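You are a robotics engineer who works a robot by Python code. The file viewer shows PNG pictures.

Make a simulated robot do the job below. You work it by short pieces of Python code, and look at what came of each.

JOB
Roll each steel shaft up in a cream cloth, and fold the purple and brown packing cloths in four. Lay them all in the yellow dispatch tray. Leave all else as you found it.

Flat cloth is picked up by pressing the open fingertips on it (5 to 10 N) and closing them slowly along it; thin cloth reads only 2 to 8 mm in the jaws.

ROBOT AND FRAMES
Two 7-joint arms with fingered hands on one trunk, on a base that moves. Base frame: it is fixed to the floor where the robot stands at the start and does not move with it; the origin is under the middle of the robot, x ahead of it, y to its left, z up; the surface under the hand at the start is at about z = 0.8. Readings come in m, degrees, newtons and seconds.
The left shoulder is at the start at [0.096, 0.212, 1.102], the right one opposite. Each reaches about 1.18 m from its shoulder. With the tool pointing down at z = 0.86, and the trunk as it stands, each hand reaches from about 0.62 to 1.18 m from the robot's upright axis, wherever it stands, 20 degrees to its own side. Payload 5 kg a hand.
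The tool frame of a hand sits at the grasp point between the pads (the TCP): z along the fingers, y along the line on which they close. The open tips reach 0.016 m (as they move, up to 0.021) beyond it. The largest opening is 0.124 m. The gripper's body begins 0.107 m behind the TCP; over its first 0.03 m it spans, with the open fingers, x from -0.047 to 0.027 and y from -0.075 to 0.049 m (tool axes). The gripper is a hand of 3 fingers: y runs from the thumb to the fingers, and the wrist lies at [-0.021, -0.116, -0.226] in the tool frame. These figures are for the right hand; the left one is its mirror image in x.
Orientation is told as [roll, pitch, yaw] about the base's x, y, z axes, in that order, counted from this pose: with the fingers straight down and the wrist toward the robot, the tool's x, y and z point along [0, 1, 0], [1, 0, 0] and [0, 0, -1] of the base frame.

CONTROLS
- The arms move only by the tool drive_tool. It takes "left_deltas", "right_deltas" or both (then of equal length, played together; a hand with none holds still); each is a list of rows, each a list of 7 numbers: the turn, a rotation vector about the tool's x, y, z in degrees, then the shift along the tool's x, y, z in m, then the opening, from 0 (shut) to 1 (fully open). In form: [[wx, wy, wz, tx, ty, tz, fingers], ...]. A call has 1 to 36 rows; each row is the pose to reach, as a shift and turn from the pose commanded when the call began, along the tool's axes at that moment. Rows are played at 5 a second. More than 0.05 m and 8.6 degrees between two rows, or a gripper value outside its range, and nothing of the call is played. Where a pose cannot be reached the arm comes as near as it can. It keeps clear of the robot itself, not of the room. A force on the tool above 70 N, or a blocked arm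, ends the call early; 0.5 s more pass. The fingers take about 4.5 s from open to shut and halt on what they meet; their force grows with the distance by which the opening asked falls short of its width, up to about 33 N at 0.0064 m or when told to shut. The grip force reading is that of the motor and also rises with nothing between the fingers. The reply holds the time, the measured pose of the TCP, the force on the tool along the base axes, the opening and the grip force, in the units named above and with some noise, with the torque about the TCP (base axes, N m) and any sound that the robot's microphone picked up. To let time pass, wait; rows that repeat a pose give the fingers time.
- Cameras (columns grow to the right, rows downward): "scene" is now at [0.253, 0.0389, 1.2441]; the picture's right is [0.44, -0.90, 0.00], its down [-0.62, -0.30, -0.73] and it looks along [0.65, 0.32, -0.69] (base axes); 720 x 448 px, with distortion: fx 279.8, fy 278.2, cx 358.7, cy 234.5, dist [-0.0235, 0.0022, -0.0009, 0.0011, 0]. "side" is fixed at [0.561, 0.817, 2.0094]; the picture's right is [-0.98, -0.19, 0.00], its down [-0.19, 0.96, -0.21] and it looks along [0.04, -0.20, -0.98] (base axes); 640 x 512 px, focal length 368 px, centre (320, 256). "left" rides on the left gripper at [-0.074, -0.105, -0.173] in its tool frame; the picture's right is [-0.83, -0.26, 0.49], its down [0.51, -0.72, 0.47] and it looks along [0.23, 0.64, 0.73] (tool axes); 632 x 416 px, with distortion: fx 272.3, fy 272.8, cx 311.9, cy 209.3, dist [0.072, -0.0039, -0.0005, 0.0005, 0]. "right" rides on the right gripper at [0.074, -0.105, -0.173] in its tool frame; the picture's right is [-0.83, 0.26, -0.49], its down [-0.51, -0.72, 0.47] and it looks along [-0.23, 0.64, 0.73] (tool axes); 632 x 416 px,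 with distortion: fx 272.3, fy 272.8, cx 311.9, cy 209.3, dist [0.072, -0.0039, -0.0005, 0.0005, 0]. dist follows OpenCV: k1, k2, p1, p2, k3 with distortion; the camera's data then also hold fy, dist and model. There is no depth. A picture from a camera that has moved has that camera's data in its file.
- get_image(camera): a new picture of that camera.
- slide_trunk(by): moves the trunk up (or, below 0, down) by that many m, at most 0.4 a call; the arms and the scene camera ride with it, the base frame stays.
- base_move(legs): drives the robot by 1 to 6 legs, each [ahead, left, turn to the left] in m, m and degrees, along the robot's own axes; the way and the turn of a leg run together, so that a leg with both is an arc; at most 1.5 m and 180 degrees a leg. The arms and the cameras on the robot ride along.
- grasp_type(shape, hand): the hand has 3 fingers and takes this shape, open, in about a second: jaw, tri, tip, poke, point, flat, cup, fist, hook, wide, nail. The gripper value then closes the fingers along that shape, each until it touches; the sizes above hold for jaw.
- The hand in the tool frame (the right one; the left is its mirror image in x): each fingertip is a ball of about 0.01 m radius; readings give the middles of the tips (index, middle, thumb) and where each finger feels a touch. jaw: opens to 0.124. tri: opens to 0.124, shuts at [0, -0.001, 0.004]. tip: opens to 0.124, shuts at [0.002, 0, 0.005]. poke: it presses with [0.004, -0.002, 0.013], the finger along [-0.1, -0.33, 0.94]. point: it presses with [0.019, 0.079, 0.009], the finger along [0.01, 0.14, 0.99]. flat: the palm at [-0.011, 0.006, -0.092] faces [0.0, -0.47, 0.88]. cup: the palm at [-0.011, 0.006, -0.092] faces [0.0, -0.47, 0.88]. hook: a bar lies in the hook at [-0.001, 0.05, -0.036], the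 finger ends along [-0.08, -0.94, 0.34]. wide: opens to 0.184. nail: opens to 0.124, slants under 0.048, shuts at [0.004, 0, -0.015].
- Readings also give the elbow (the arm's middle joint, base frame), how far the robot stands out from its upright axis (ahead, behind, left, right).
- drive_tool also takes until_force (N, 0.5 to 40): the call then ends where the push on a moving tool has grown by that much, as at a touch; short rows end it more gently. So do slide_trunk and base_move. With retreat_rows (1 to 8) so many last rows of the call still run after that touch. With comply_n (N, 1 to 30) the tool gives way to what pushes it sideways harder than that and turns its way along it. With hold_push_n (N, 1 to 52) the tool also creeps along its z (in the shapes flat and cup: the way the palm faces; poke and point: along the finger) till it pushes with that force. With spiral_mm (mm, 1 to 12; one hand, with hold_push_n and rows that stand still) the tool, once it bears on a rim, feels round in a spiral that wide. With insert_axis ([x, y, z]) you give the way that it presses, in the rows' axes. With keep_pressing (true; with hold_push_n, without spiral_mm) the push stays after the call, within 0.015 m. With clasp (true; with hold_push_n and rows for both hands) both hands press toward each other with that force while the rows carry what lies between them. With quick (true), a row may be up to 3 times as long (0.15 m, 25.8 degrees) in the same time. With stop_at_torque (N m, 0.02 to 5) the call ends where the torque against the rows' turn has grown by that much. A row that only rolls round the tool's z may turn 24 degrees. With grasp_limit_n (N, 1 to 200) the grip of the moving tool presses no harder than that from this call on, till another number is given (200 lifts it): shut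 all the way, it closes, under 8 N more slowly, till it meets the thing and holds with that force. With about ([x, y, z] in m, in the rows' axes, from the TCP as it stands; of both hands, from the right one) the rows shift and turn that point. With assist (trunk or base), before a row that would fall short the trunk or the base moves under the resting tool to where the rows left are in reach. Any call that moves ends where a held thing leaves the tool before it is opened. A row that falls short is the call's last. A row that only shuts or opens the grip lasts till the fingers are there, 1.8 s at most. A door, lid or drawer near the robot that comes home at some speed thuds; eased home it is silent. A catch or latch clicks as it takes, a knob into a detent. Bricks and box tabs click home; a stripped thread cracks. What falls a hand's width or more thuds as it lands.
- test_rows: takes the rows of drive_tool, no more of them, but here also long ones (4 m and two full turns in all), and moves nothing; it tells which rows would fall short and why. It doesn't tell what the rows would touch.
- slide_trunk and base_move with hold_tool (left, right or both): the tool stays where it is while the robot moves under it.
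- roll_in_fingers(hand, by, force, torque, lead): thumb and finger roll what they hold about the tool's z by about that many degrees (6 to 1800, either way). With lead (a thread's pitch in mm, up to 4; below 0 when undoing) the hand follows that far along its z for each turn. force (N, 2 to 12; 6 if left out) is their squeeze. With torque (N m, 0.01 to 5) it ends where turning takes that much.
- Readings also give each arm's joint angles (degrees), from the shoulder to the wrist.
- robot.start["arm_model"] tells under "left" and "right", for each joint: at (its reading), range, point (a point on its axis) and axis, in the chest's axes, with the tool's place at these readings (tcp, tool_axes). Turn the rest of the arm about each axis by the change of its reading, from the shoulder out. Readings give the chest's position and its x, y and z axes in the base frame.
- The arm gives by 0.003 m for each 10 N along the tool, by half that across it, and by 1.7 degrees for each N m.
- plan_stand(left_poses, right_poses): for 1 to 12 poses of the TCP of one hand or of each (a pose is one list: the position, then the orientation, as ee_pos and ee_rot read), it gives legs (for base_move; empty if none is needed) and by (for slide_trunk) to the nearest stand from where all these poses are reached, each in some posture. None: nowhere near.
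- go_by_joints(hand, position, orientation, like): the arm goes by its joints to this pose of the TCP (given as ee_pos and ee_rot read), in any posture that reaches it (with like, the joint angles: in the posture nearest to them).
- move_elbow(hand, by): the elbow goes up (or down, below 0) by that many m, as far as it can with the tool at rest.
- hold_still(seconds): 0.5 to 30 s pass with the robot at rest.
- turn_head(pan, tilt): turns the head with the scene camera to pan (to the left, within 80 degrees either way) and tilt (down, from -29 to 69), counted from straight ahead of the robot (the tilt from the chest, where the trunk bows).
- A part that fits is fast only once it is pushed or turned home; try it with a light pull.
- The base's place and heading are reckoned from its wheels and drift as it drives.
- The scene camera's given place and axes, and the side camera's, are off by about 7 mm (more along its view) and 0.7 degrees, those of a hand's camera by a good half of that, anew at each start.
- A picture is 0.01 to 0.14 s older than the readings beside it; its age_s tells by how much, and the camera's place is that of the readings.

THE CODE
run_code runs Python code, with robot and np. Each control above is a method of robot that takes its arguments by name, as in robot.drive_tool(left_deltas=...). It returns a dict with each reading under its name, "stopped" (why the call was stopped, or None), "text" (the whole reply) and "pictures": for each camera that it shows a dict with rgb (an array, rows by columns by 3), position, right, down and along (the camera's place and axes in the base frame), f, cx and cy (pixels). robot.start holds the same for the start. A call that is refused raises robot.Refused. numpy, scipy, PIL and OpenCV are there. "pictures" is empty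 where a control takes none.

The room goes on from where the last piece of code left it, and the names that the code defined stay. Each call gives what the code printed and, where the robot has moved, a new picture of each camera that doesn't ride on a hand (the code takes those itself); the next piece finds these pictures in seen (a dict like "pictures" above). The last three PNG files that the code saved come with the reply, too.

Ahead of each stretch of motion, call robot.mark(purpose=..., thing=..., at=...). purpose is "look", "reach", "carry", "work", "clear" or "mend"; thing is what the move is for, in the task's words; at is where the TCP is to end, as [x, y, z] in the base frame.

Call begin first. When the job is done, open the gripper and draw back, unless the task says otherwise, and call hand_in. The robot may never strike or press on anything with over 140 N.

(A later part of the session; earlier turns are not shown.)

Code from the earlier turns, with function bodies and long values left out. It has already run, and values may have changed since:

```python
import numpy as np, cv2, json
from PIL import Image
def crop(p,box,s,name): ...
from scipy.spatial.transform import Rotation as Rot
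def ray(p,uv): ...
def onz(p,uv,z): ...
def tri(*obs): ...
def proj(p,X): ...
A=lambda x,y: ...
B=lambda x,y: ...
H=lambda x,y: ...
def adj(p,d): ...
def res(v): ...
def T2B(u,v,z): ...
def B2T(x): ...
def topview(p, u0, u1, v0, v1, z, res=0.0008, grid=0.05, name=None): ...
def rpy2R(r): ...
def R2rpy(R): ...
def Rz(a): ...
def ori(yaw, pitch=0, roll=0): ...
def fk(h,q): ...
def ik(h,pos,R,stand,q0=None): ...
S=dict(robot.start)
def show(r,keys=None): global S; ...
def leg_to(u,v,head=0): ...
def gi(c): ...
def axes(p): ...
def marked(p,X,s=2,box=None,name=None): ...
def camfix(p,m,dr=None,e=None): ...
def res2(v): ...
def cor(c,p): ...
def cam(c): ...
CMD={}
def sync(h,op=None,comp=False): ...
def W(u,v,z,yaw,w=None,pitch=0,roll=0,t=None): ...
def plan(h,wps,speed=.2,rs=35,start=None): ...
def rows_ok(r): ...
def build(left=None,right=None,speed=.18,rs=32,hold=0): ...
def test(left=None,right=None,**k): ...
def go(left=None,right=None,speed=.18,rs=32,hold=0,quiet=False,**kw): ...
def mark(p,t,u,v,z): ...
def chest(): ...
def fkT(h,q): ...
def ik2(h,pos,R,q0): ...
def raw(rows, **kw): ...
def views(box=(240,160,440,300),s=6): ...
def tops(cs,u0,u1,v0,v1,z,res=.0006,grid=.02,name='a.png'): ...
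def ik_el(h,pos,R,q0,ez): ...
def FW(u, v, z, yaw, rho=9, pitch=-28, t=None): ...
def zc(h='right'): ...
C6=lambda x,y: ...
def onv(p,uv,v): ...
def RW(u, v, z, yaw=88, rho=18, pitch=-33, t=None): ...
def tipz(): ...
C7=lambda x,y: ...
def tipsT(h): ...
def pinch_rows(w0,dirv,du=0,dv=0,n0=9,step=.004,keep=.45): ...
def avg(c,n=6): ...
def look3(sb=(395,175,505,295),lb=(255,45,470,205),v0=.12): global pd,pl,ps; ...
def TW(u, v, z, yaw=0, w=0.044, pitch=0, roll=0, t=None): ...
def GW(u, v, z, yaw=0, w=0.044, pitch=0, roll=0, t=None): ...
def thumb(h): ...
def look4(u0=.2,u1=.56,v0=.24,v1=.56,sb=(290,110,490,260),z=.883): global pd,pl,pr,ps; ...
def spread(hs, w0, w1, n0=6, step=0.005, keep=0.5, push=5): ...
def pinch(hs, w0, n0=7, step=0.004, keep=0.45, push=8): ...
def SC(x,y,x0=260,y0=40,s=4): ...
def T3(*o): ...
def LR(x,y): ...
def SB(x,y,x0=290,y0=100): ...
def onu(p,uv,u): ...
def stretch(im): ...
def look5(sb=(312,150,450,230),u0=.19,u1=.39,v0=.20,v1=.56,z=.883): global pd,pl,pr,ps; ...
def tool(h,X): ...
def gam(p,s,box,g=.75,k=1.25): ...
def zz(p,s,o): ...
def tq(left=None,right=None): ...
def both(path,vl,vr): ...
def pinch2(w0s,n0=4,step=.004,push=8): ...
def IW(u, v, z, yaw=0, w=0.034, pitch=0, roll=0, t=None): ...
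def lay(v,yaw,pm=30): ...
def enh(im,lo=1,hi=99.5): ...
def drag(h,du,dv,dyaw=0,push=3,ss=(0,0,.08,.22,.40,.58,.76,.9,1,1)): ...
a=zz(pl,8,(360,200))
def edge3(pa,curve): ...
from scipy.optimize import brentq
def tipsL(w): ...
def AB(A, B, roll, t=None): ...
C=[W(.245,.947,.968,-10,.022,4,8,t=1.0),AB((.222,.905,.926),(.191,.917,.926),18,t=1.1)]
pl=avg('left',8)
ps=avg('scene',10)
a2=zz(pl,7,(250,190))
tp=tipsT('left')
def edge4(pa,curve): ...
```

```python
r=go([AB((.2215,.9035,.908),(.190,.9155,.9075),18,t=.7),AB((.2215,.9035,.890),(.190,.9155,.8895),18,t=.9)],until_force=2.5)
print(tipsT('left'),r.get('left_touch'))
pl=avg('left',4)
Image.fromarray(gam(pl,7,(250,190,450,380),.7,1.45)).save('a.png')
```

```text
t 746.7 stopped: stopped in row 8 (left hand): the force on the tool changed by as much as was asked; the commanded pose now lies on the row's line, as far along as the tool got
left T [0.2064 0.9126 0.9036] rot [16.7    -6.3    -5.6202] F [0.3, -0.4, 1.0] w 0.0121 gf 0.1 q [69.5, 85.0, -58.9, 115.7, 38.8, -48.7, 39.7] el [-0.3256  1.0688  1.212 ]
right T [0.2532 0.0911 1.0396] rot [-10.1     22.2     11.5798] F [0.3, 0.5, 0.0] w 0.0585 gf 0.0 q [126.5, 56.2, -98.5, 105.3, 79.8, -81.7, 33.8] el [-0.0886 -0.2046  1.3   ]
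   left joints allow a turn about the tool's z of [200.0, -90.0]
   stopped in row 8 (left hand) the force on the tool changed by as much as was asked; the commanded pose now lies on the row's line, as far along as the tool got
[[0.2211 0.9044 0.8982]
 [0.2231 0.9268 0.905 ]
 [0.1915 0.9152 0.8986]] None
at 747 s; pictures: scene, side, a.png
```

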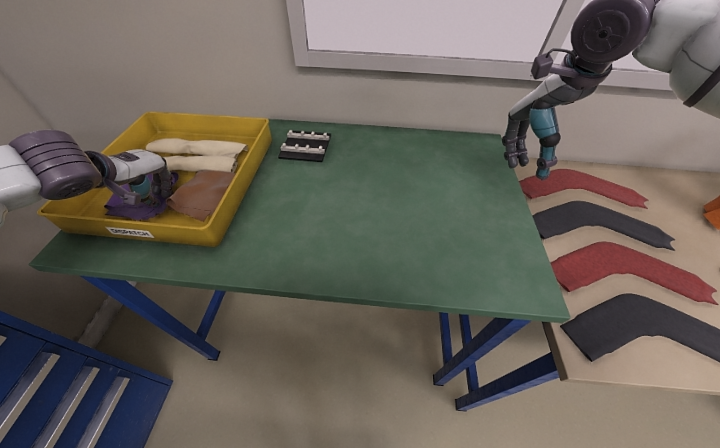

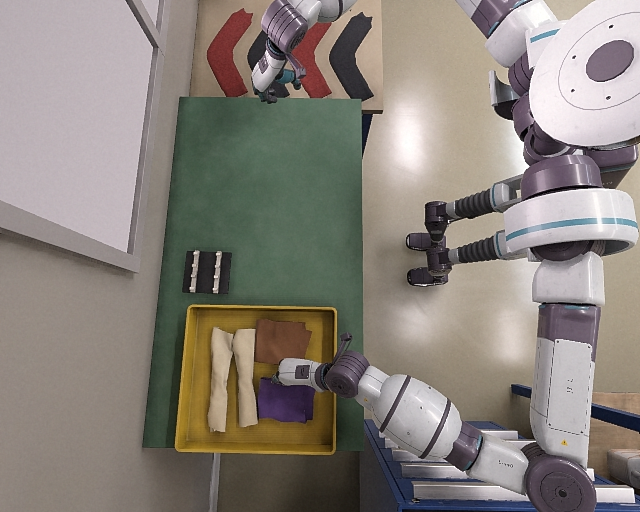

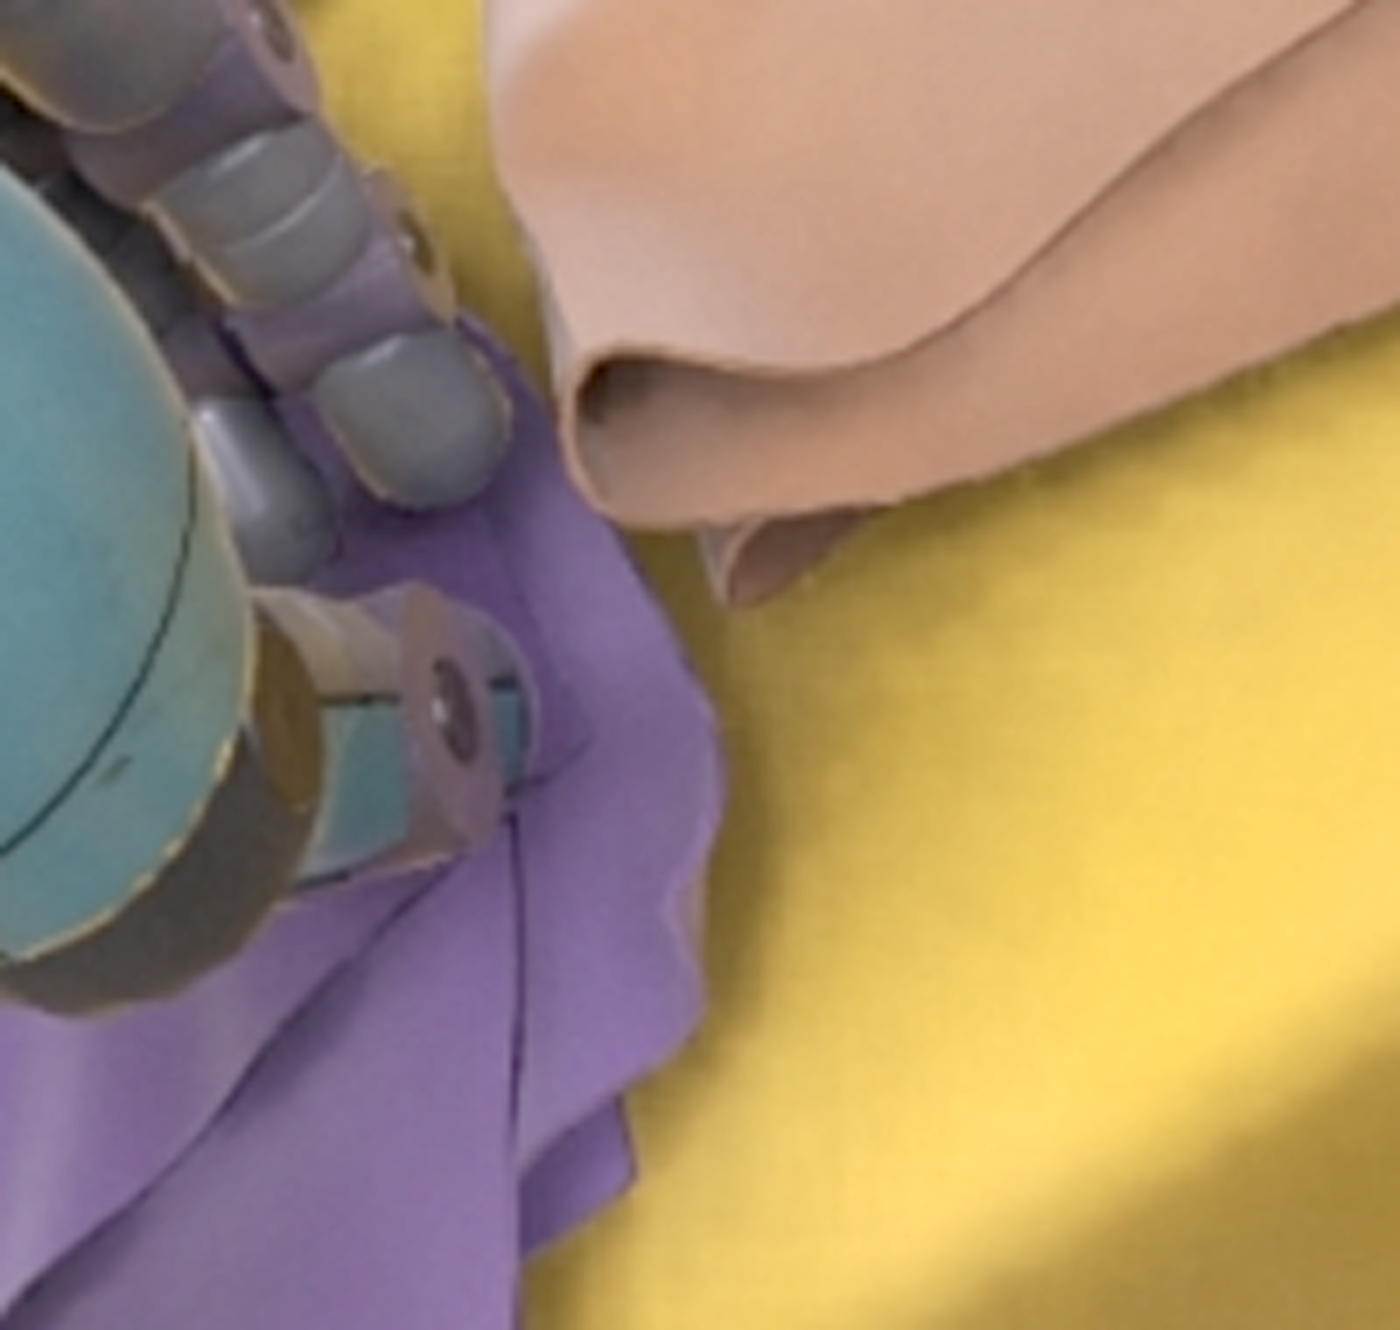

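```python
A_=(.2211,.9040,.8978)
C=[AB(A_,(.1895,.9152,.8976),18,t=.7)]+[AB(A_,(uu,.9150,.8974),18,t=.5) for uu in(.183,.176,.169,.163)]
r=go(C,hold=2,hold_push_n=4)
print(tipsT('left'),r.get('left_touch'))
pl=avg('left',4);ps=avg('scene',10)
Image.fromarray(gam(pl,7,(250,190,450,380),.7,1.45)).save('a.png')
Image.fromarray(gam(ps,11,(100,150,215,232),.65,1.5)).save('b.png')
```

```text
t 750.4 stopped: None
left T [0.193  0.9125 0.9031] rot [17.5    -3.6    -2.2202] F [0.0, -1.1, 2.8] w 0.0382 gf 10.2 q [69.6, 84.6, -58.5, 117.0, 39.1, -54.6, 41.3] el [-0.3236  1.0686  1.2102]
right T [0.2529 0.0908 1.0398] rot [-10.1     22.2     11.5798] F [0.2, 0.3, 0.1] w 0.0585 gf 0.0 q [126.5, 56.2, -98.5, 105.3, 79.8, -81.7, 33.8] el [-0.0886 -0.2046  1.3   ]
   left_mean force [0.79, -1.1, 4.2]
   right_mean force [0.46, 0.43, 0.02]
   left joints allow a turn about the tool's z of [210.0, -80.0]
[[0.2186 0.9043 0.8973]
 [0.2201 0.9274 0.9062]
 [0.1648 0.9149 0.8981]] None
at 751 s; pictures: scene, side, a.png, b.png
```

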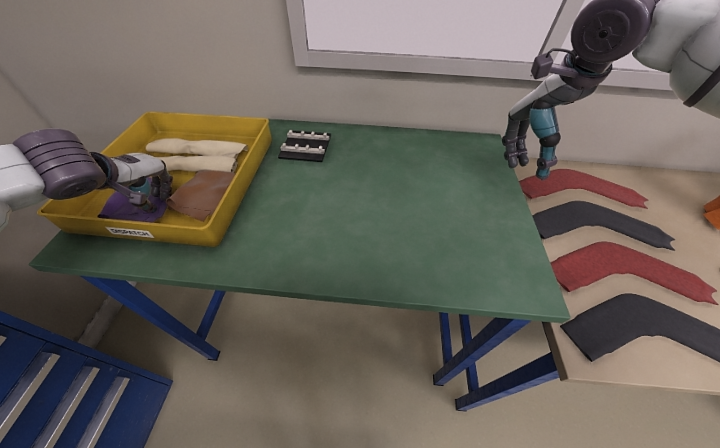

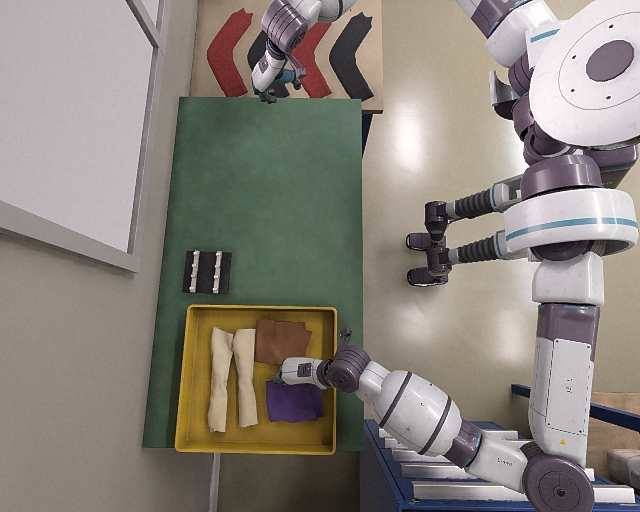

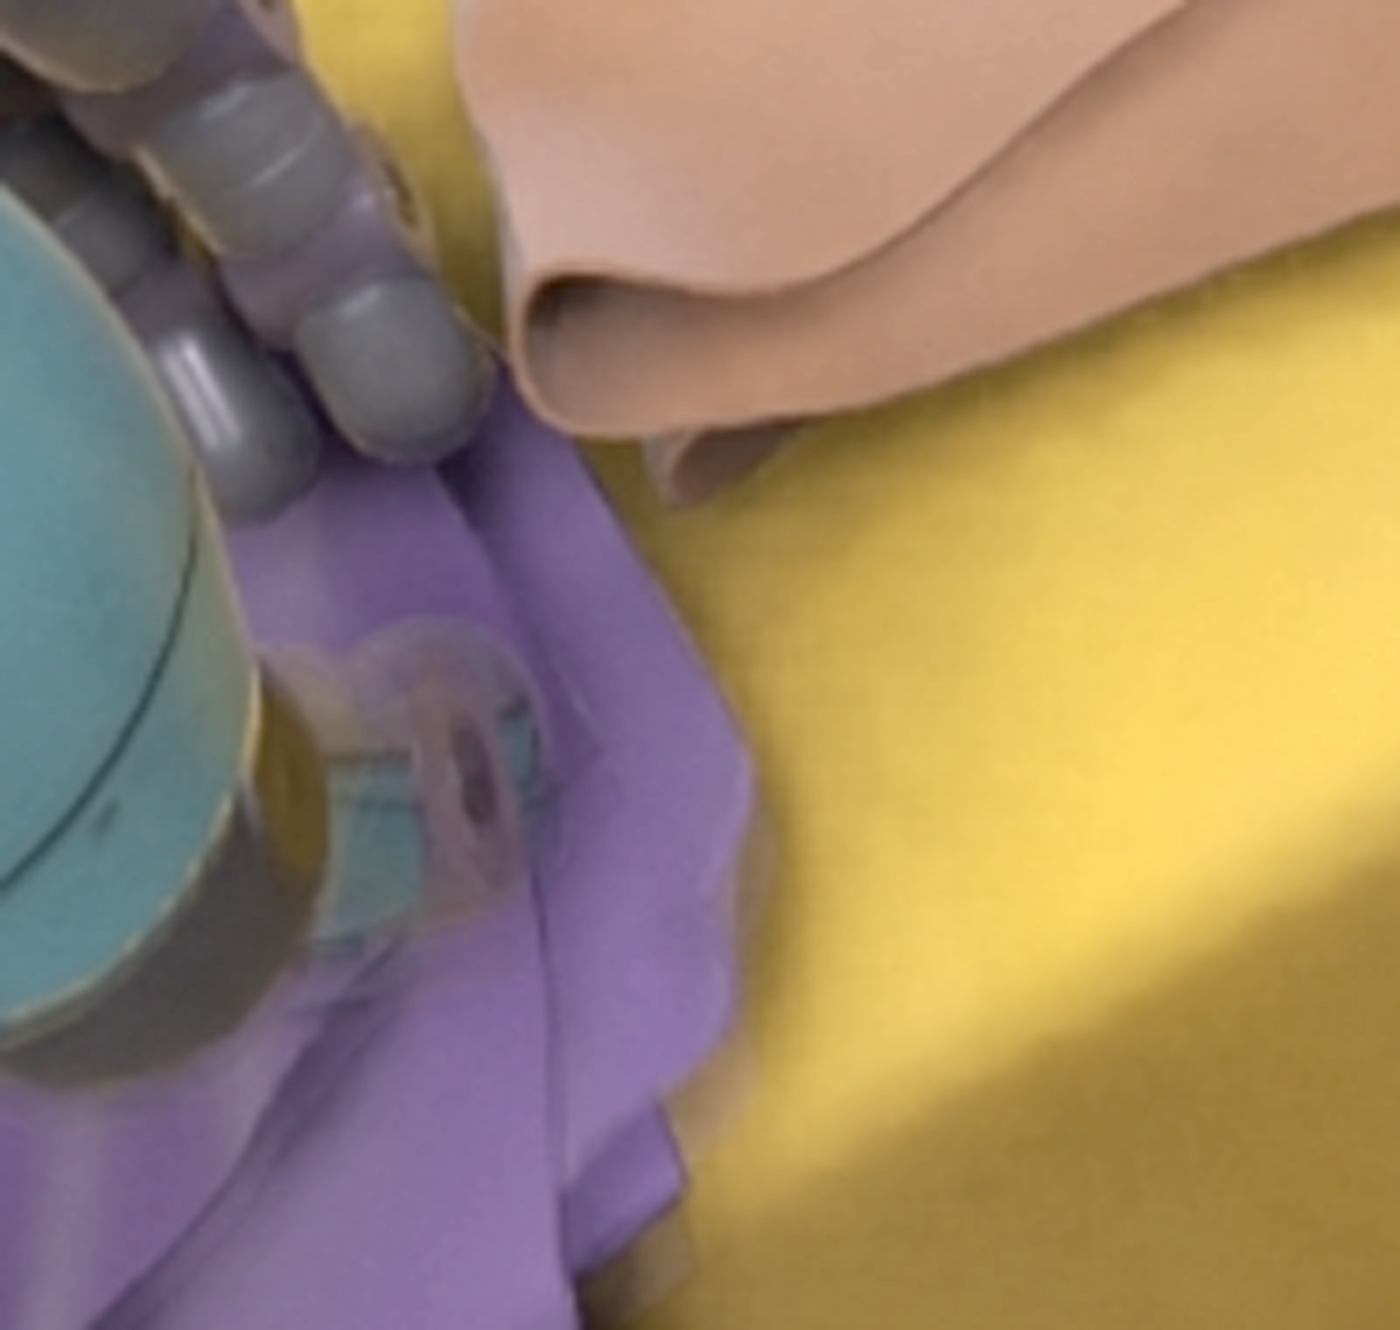

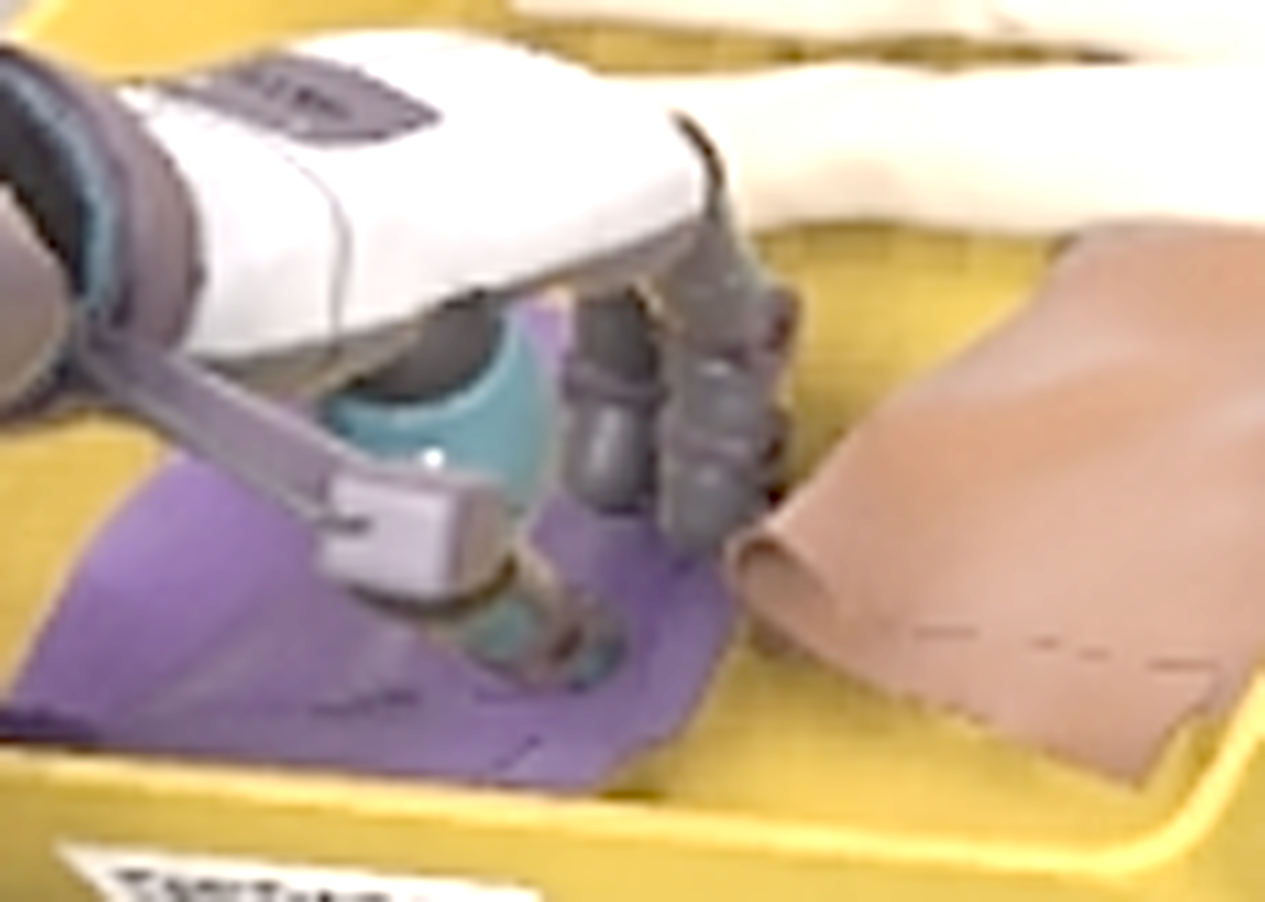

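```python
pl=avg('left',4);ps=avg('scene',10);pd=avg('side',10)
Image.fromarray(gam(pl,5,(200,170,480,416),.7,1.45)).save('a.png')
Image.fromarray(stretch(topview(pd,.08,.36,.74,1.10,.89,.0004,.02))).save('c.png')
print(S['left_fingertips'],S['left_ft_torque'],S['left_ft_force'],S['left_grip_width'])
```

```text
[[-0.0091, 0.0255, 0.0049], [0.0157, 0.0266, 0.0034], [0.0003, -0.0286, 0.0035]] [0.15, 0.2, 0.1] [0.0, -1.1, 2.8] 0.0382
at 751 s; pictures: a.png, c.png
```

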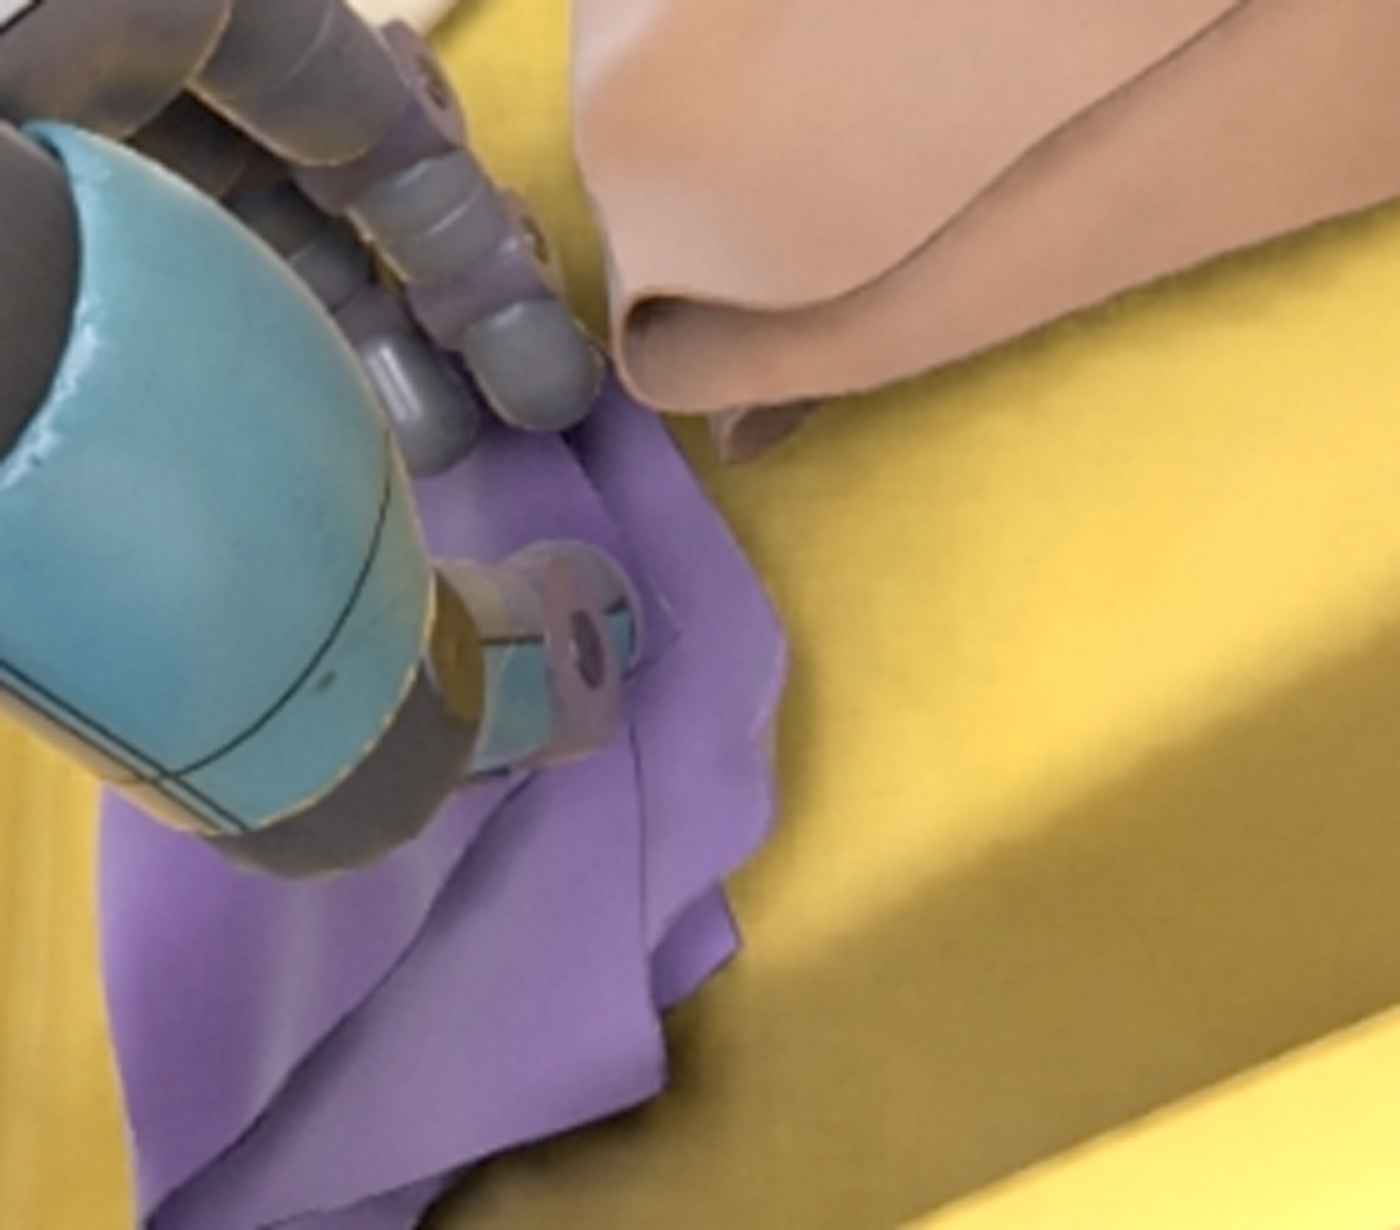

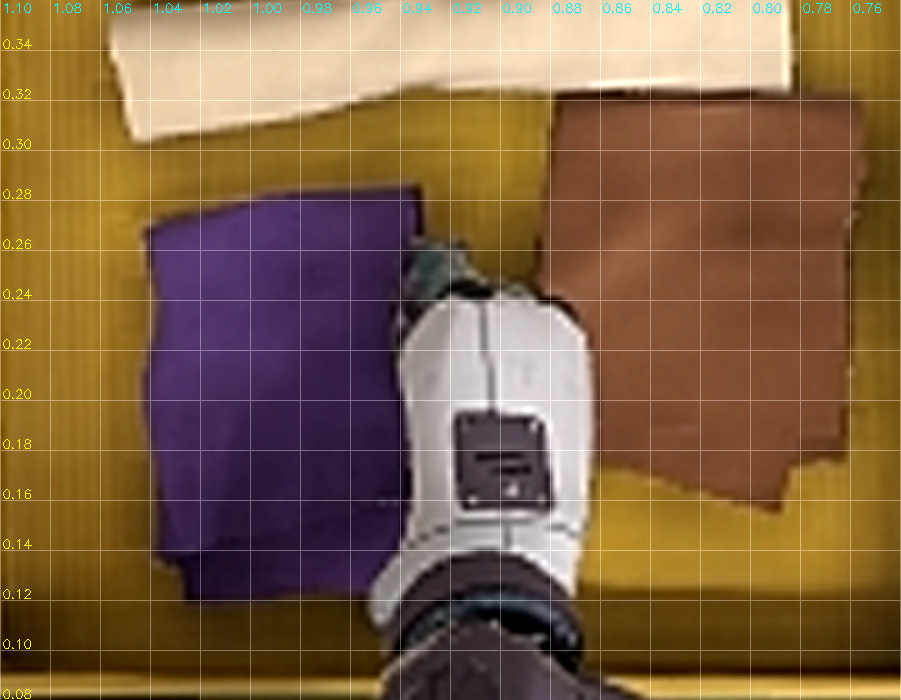

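```python
a3=zz(pl,5,(200,170))
for nm,qs,z in(('L4',[(565,435),(610,510),(665,600),(680,632)],.890),('L2',[(660,410),(720,510),(785,635)],.893),('L3',[(635,740),(645,900),(663,1090)],.888),('L1',[(740,942)],.887)):
    print(nm,[B2T(onz(pl,a3(*q)[1],z)).round(4) for q in qs])
print('idx',B2T(onz(pl,a3(540,372)[1],.897)),'thumb',B2T(onz(pl,a3(578,605)[1],.898)))
r=robot.hold_still(seconds=0.5) if False else None
print(CMD['left'][2]*.124)
```

```text
L4 [array([0.2085, 0.912 , 0.89  ]), array([0.1906, 0.9077, 0.89  ]), array([0.172 , 0.9031, 0.89  ]), array([0.1664, 0.9024, 0.89  ])]
L2 [array([0.1965, 0.8903, 0.893 ]), array([0.1758, 0.8867, 0.893 ]), array([0.155 , 0.8844, 0.893 ])]
L3 [array([0.1586, 0.9175, 0.888 ]), array([0.1396, 0.9235, 0.888 ]), array([0.1197, 0.9288, 0.888 ])]
L1 [array([0.1294, 0.9111, 0.887 ])]
idx [0.2163 0.9076 0.897 ] thumb [0.1752 0.9125 0.898 ]
0.03736325899056696
at 751 s; pictures: none, as the robot has not moved
```

```python
mark('mend','purple packing cloth',.202,.909,.902)
B_=(.1745,.9125,.8985)
r=go([AB((.214,.903,.9035),(.173,.913,.9035),18,t=.5),AB((.2075,.9005,.9015),(.1742,.9125,.9035),18,t=.7),AB((.2075,.9005,.8965),B_,18,t=.5)],quiet=True)
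print(tipsT('left'),S['left_ft_force'])
pl=avg('left',2);Image.fromarray(gam(pl,5,(200,170,480,416),.7,1.45)).save('a.png')
```

```text
[[0.2066 0.901  0.8963]
 [0.2091 0.9254 0.9037]
 [0.1751 0.9122 0.8993]] [0.5, -0.9, 0.9]
at 753 s; pictures: scene, side, a.png
```

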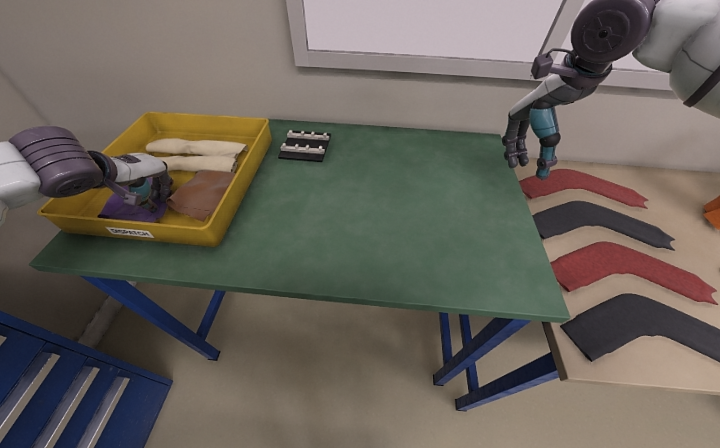

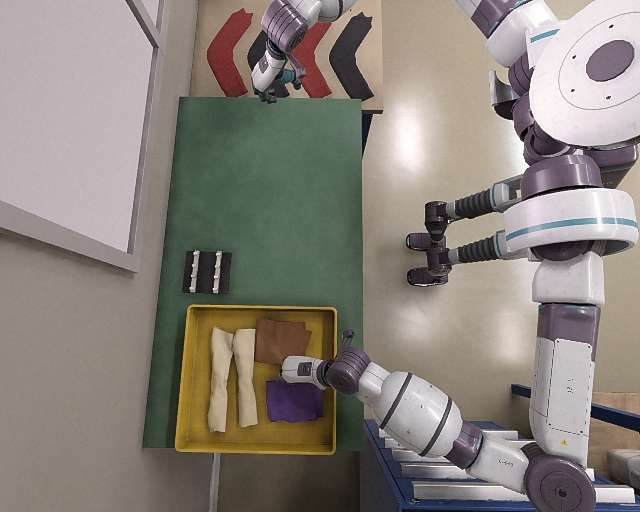

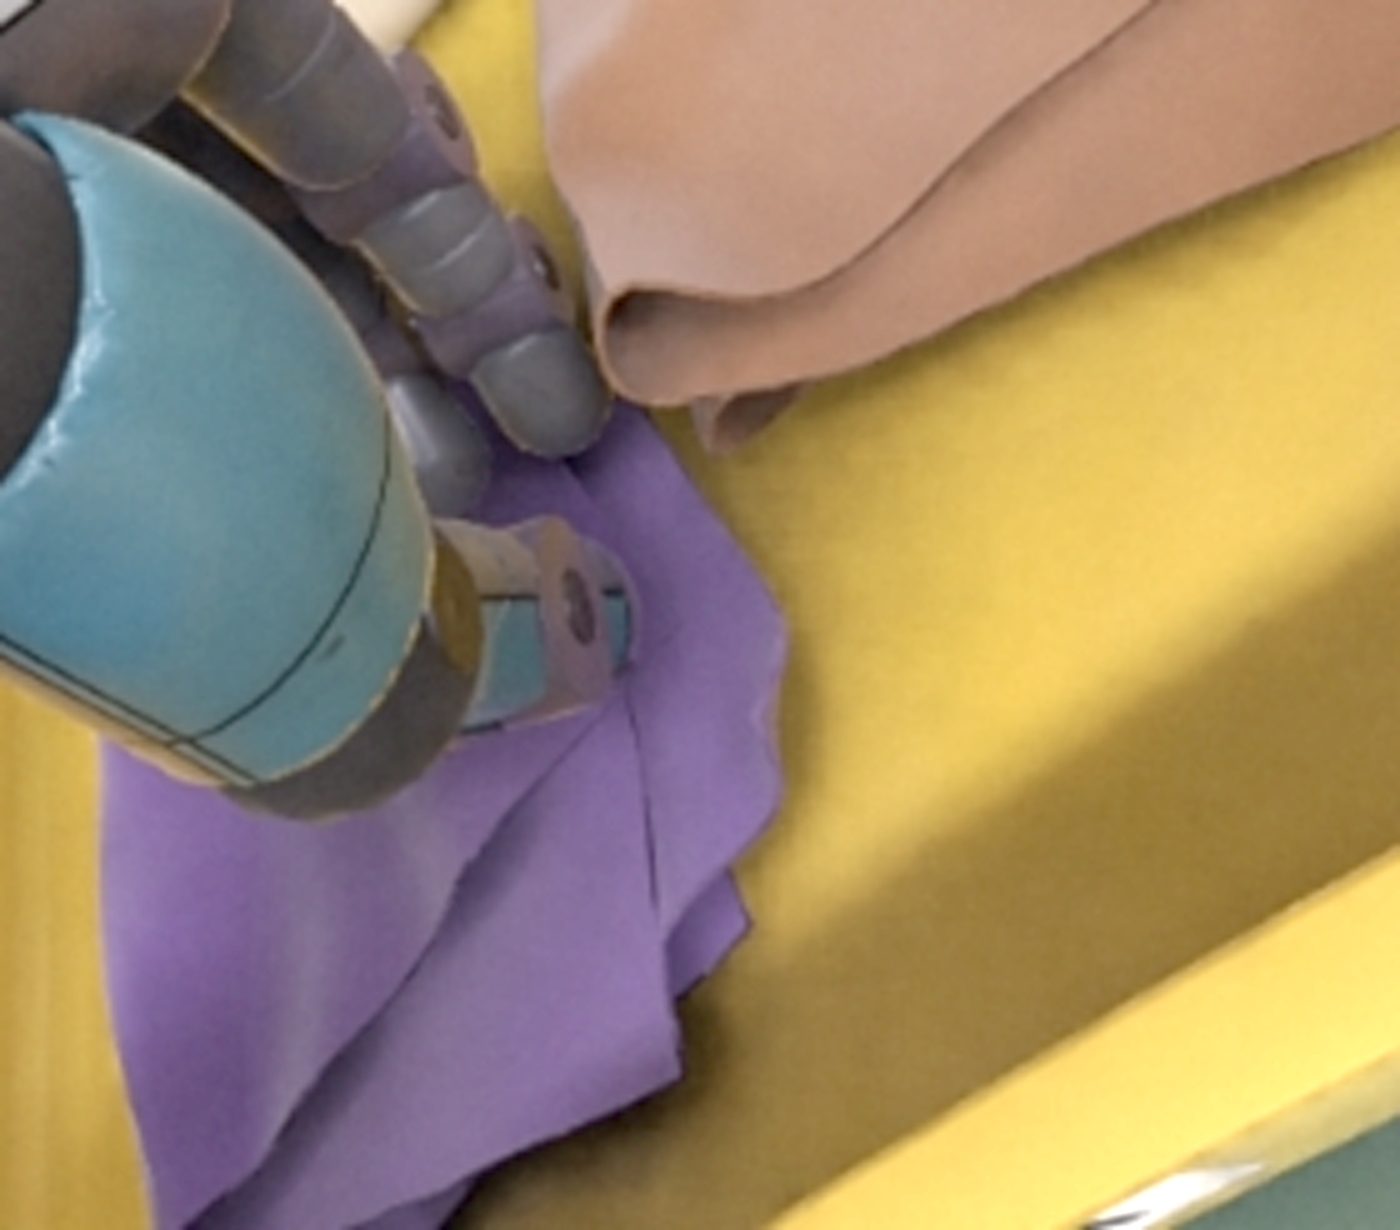

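```python
a3=zz(pl,5,(200,170));print([B2T(onz(pl,a3(*q)[1],.888)).round(4) for q in((565,460),(605,520))])
B_=(.1745,.9125,.8985)
C=[AB((.2075,.9005,.8962),B_,18,t=.9)]+[AB((uu,.9005,.8962),B_,18,t=.5) for uu in(.213,.219,.225,.230)]
r=go(C,hold=1,hold_push_n=7)
print(tipsT('left'),r.get('left_touch'))
pl=cam('left');Image.fromarray(gam(pl,5,(200,170,480,416),.7,1.45)).save('a.png')
pd=avg('side',10)
Image.fromarray(stretch(topview(pd,.08,.36,.74,1.10,.89,.0004,.02))).save('c.png')
```

```text
[array([0.2047, 0.9121, 0.888 ]), array([0.1899, 0.9088, 0.888 ])]
t 756.6 stopped: None
left T [0.203  0.9108 0.9011] rot [17.9    -1.     -3.2202] F [0.8, -0.7, 3.3] w 0.0333 gf 9.0 q [70.5, 82.2, -57.5, 114.8, 42.4, -57.2, 36.2] el [-0.3089  1.0648  1.1969]
right T [0.2529 0.0909 1.0398] rot [-10.1     22.2     11.5798] F [0.1, 0.5, 0.0] w 0.0585 gf 0.1 q [126.5, 56.2, -98.5, 105.3, 79.8, -81.7, 33.8] el [-0.0886 -0.2046  1.3   ]
   left_touch [[-0.0137, 0.0264, 0.0163], None, None]
   left joints allow a turn about the tool's z of [200.0, -80.0]
[[0.2286 0.9034 0.8955]
 [0.2257 0.9263 0.9029]
 [0.1815 0.9125 0.8989]] [[-0.0137, 0.0264, 0.0163], None, None]
at 757 s; pictures: scene, side, a.png, c.png
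```

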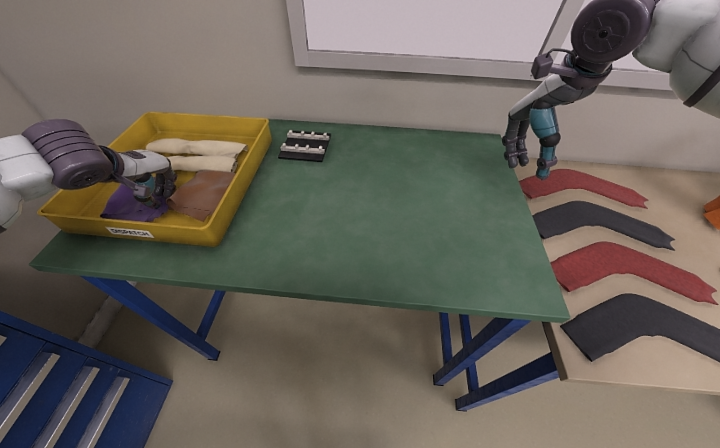

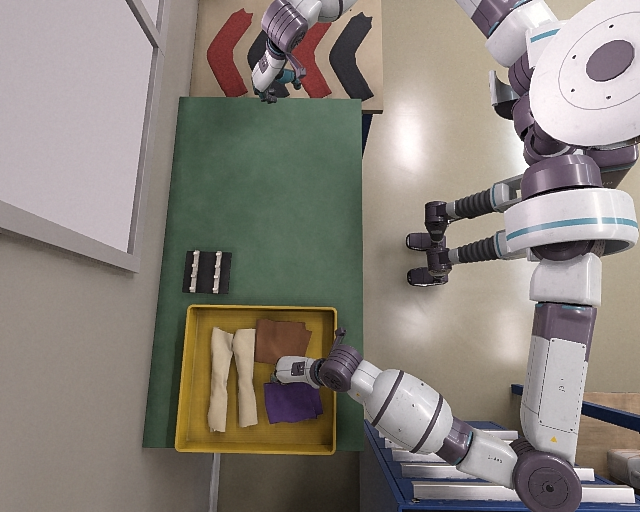

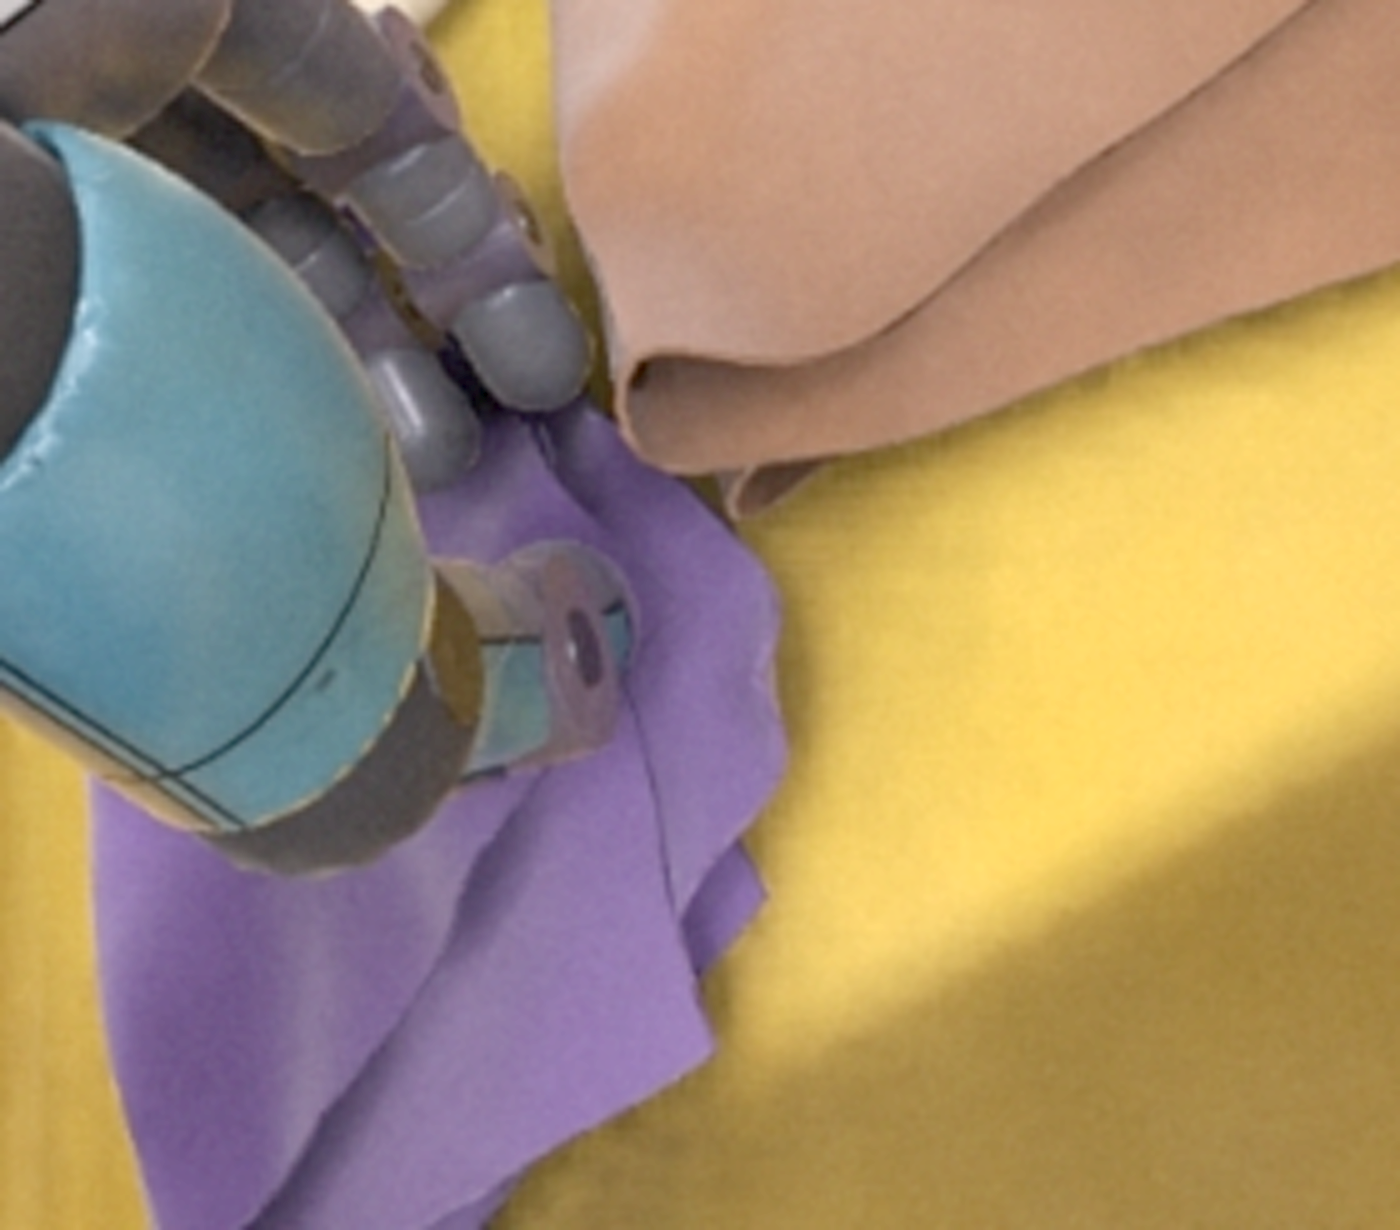

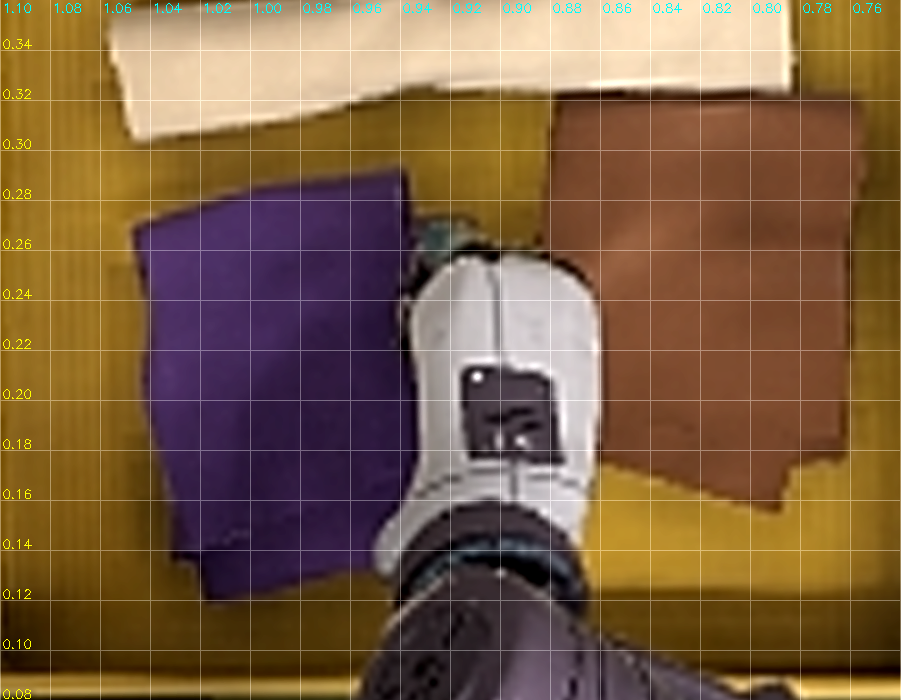

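```python
mark('clear','purple packing cloth',.222,1.0,.955)
C=[AB((.229,.902,.918),(.177,.9125,.922),16,t=.7),W(.212,.955,.955,-3,.022,0,8,t=1.0),W(.222,1.0,.955,0,.016,0,0,t=.8)]
r=go(C)
pl=avg('left',6);ps=avg('scene',10);pd=avg('side',10)
Image.fromarray(gam(pl,3.6,(250,120,632,416),.7,1.45)).save('a.png')
Image.fromarray(gam(ps,9,(80,140,235,238),.65,1.5)).save('b.png')
Image.fromarray(np.hstack([stretch(topview(p,.10,.34,.86,1.08,.89,.0003,.02)) for p in (pl,pd)])).save('c.png')
```

```text
t 759.9 stopped: None
left T [0.2225 1.0003 0.9536] rot [-0.2    -0.1    -0.3202] F [0.2, -0.4, -0.7] w 0.0158 gf 0.0 q [72.0, 86.4, -52.3, 98.3, 78.2, -47.7, 14.3] el [-0.3313  1.0698  1.2272]
right T [0.2532 0.0913 1.0398] rot [-10.1     22.2     11.5798] F [0.5, 0.6, 0.1] w 0.0585 gf 0.1 q [126.5, 56.2, -98.5, 105.3, 79.8, -81.7, 33.8] el [-0.0886 -0.2046  1.3   ]
   left joints allow a turn about the tool's z of [170.0, -160.0]
at 760 s; pictures: scene, side, a.png, b.png, c.png
```

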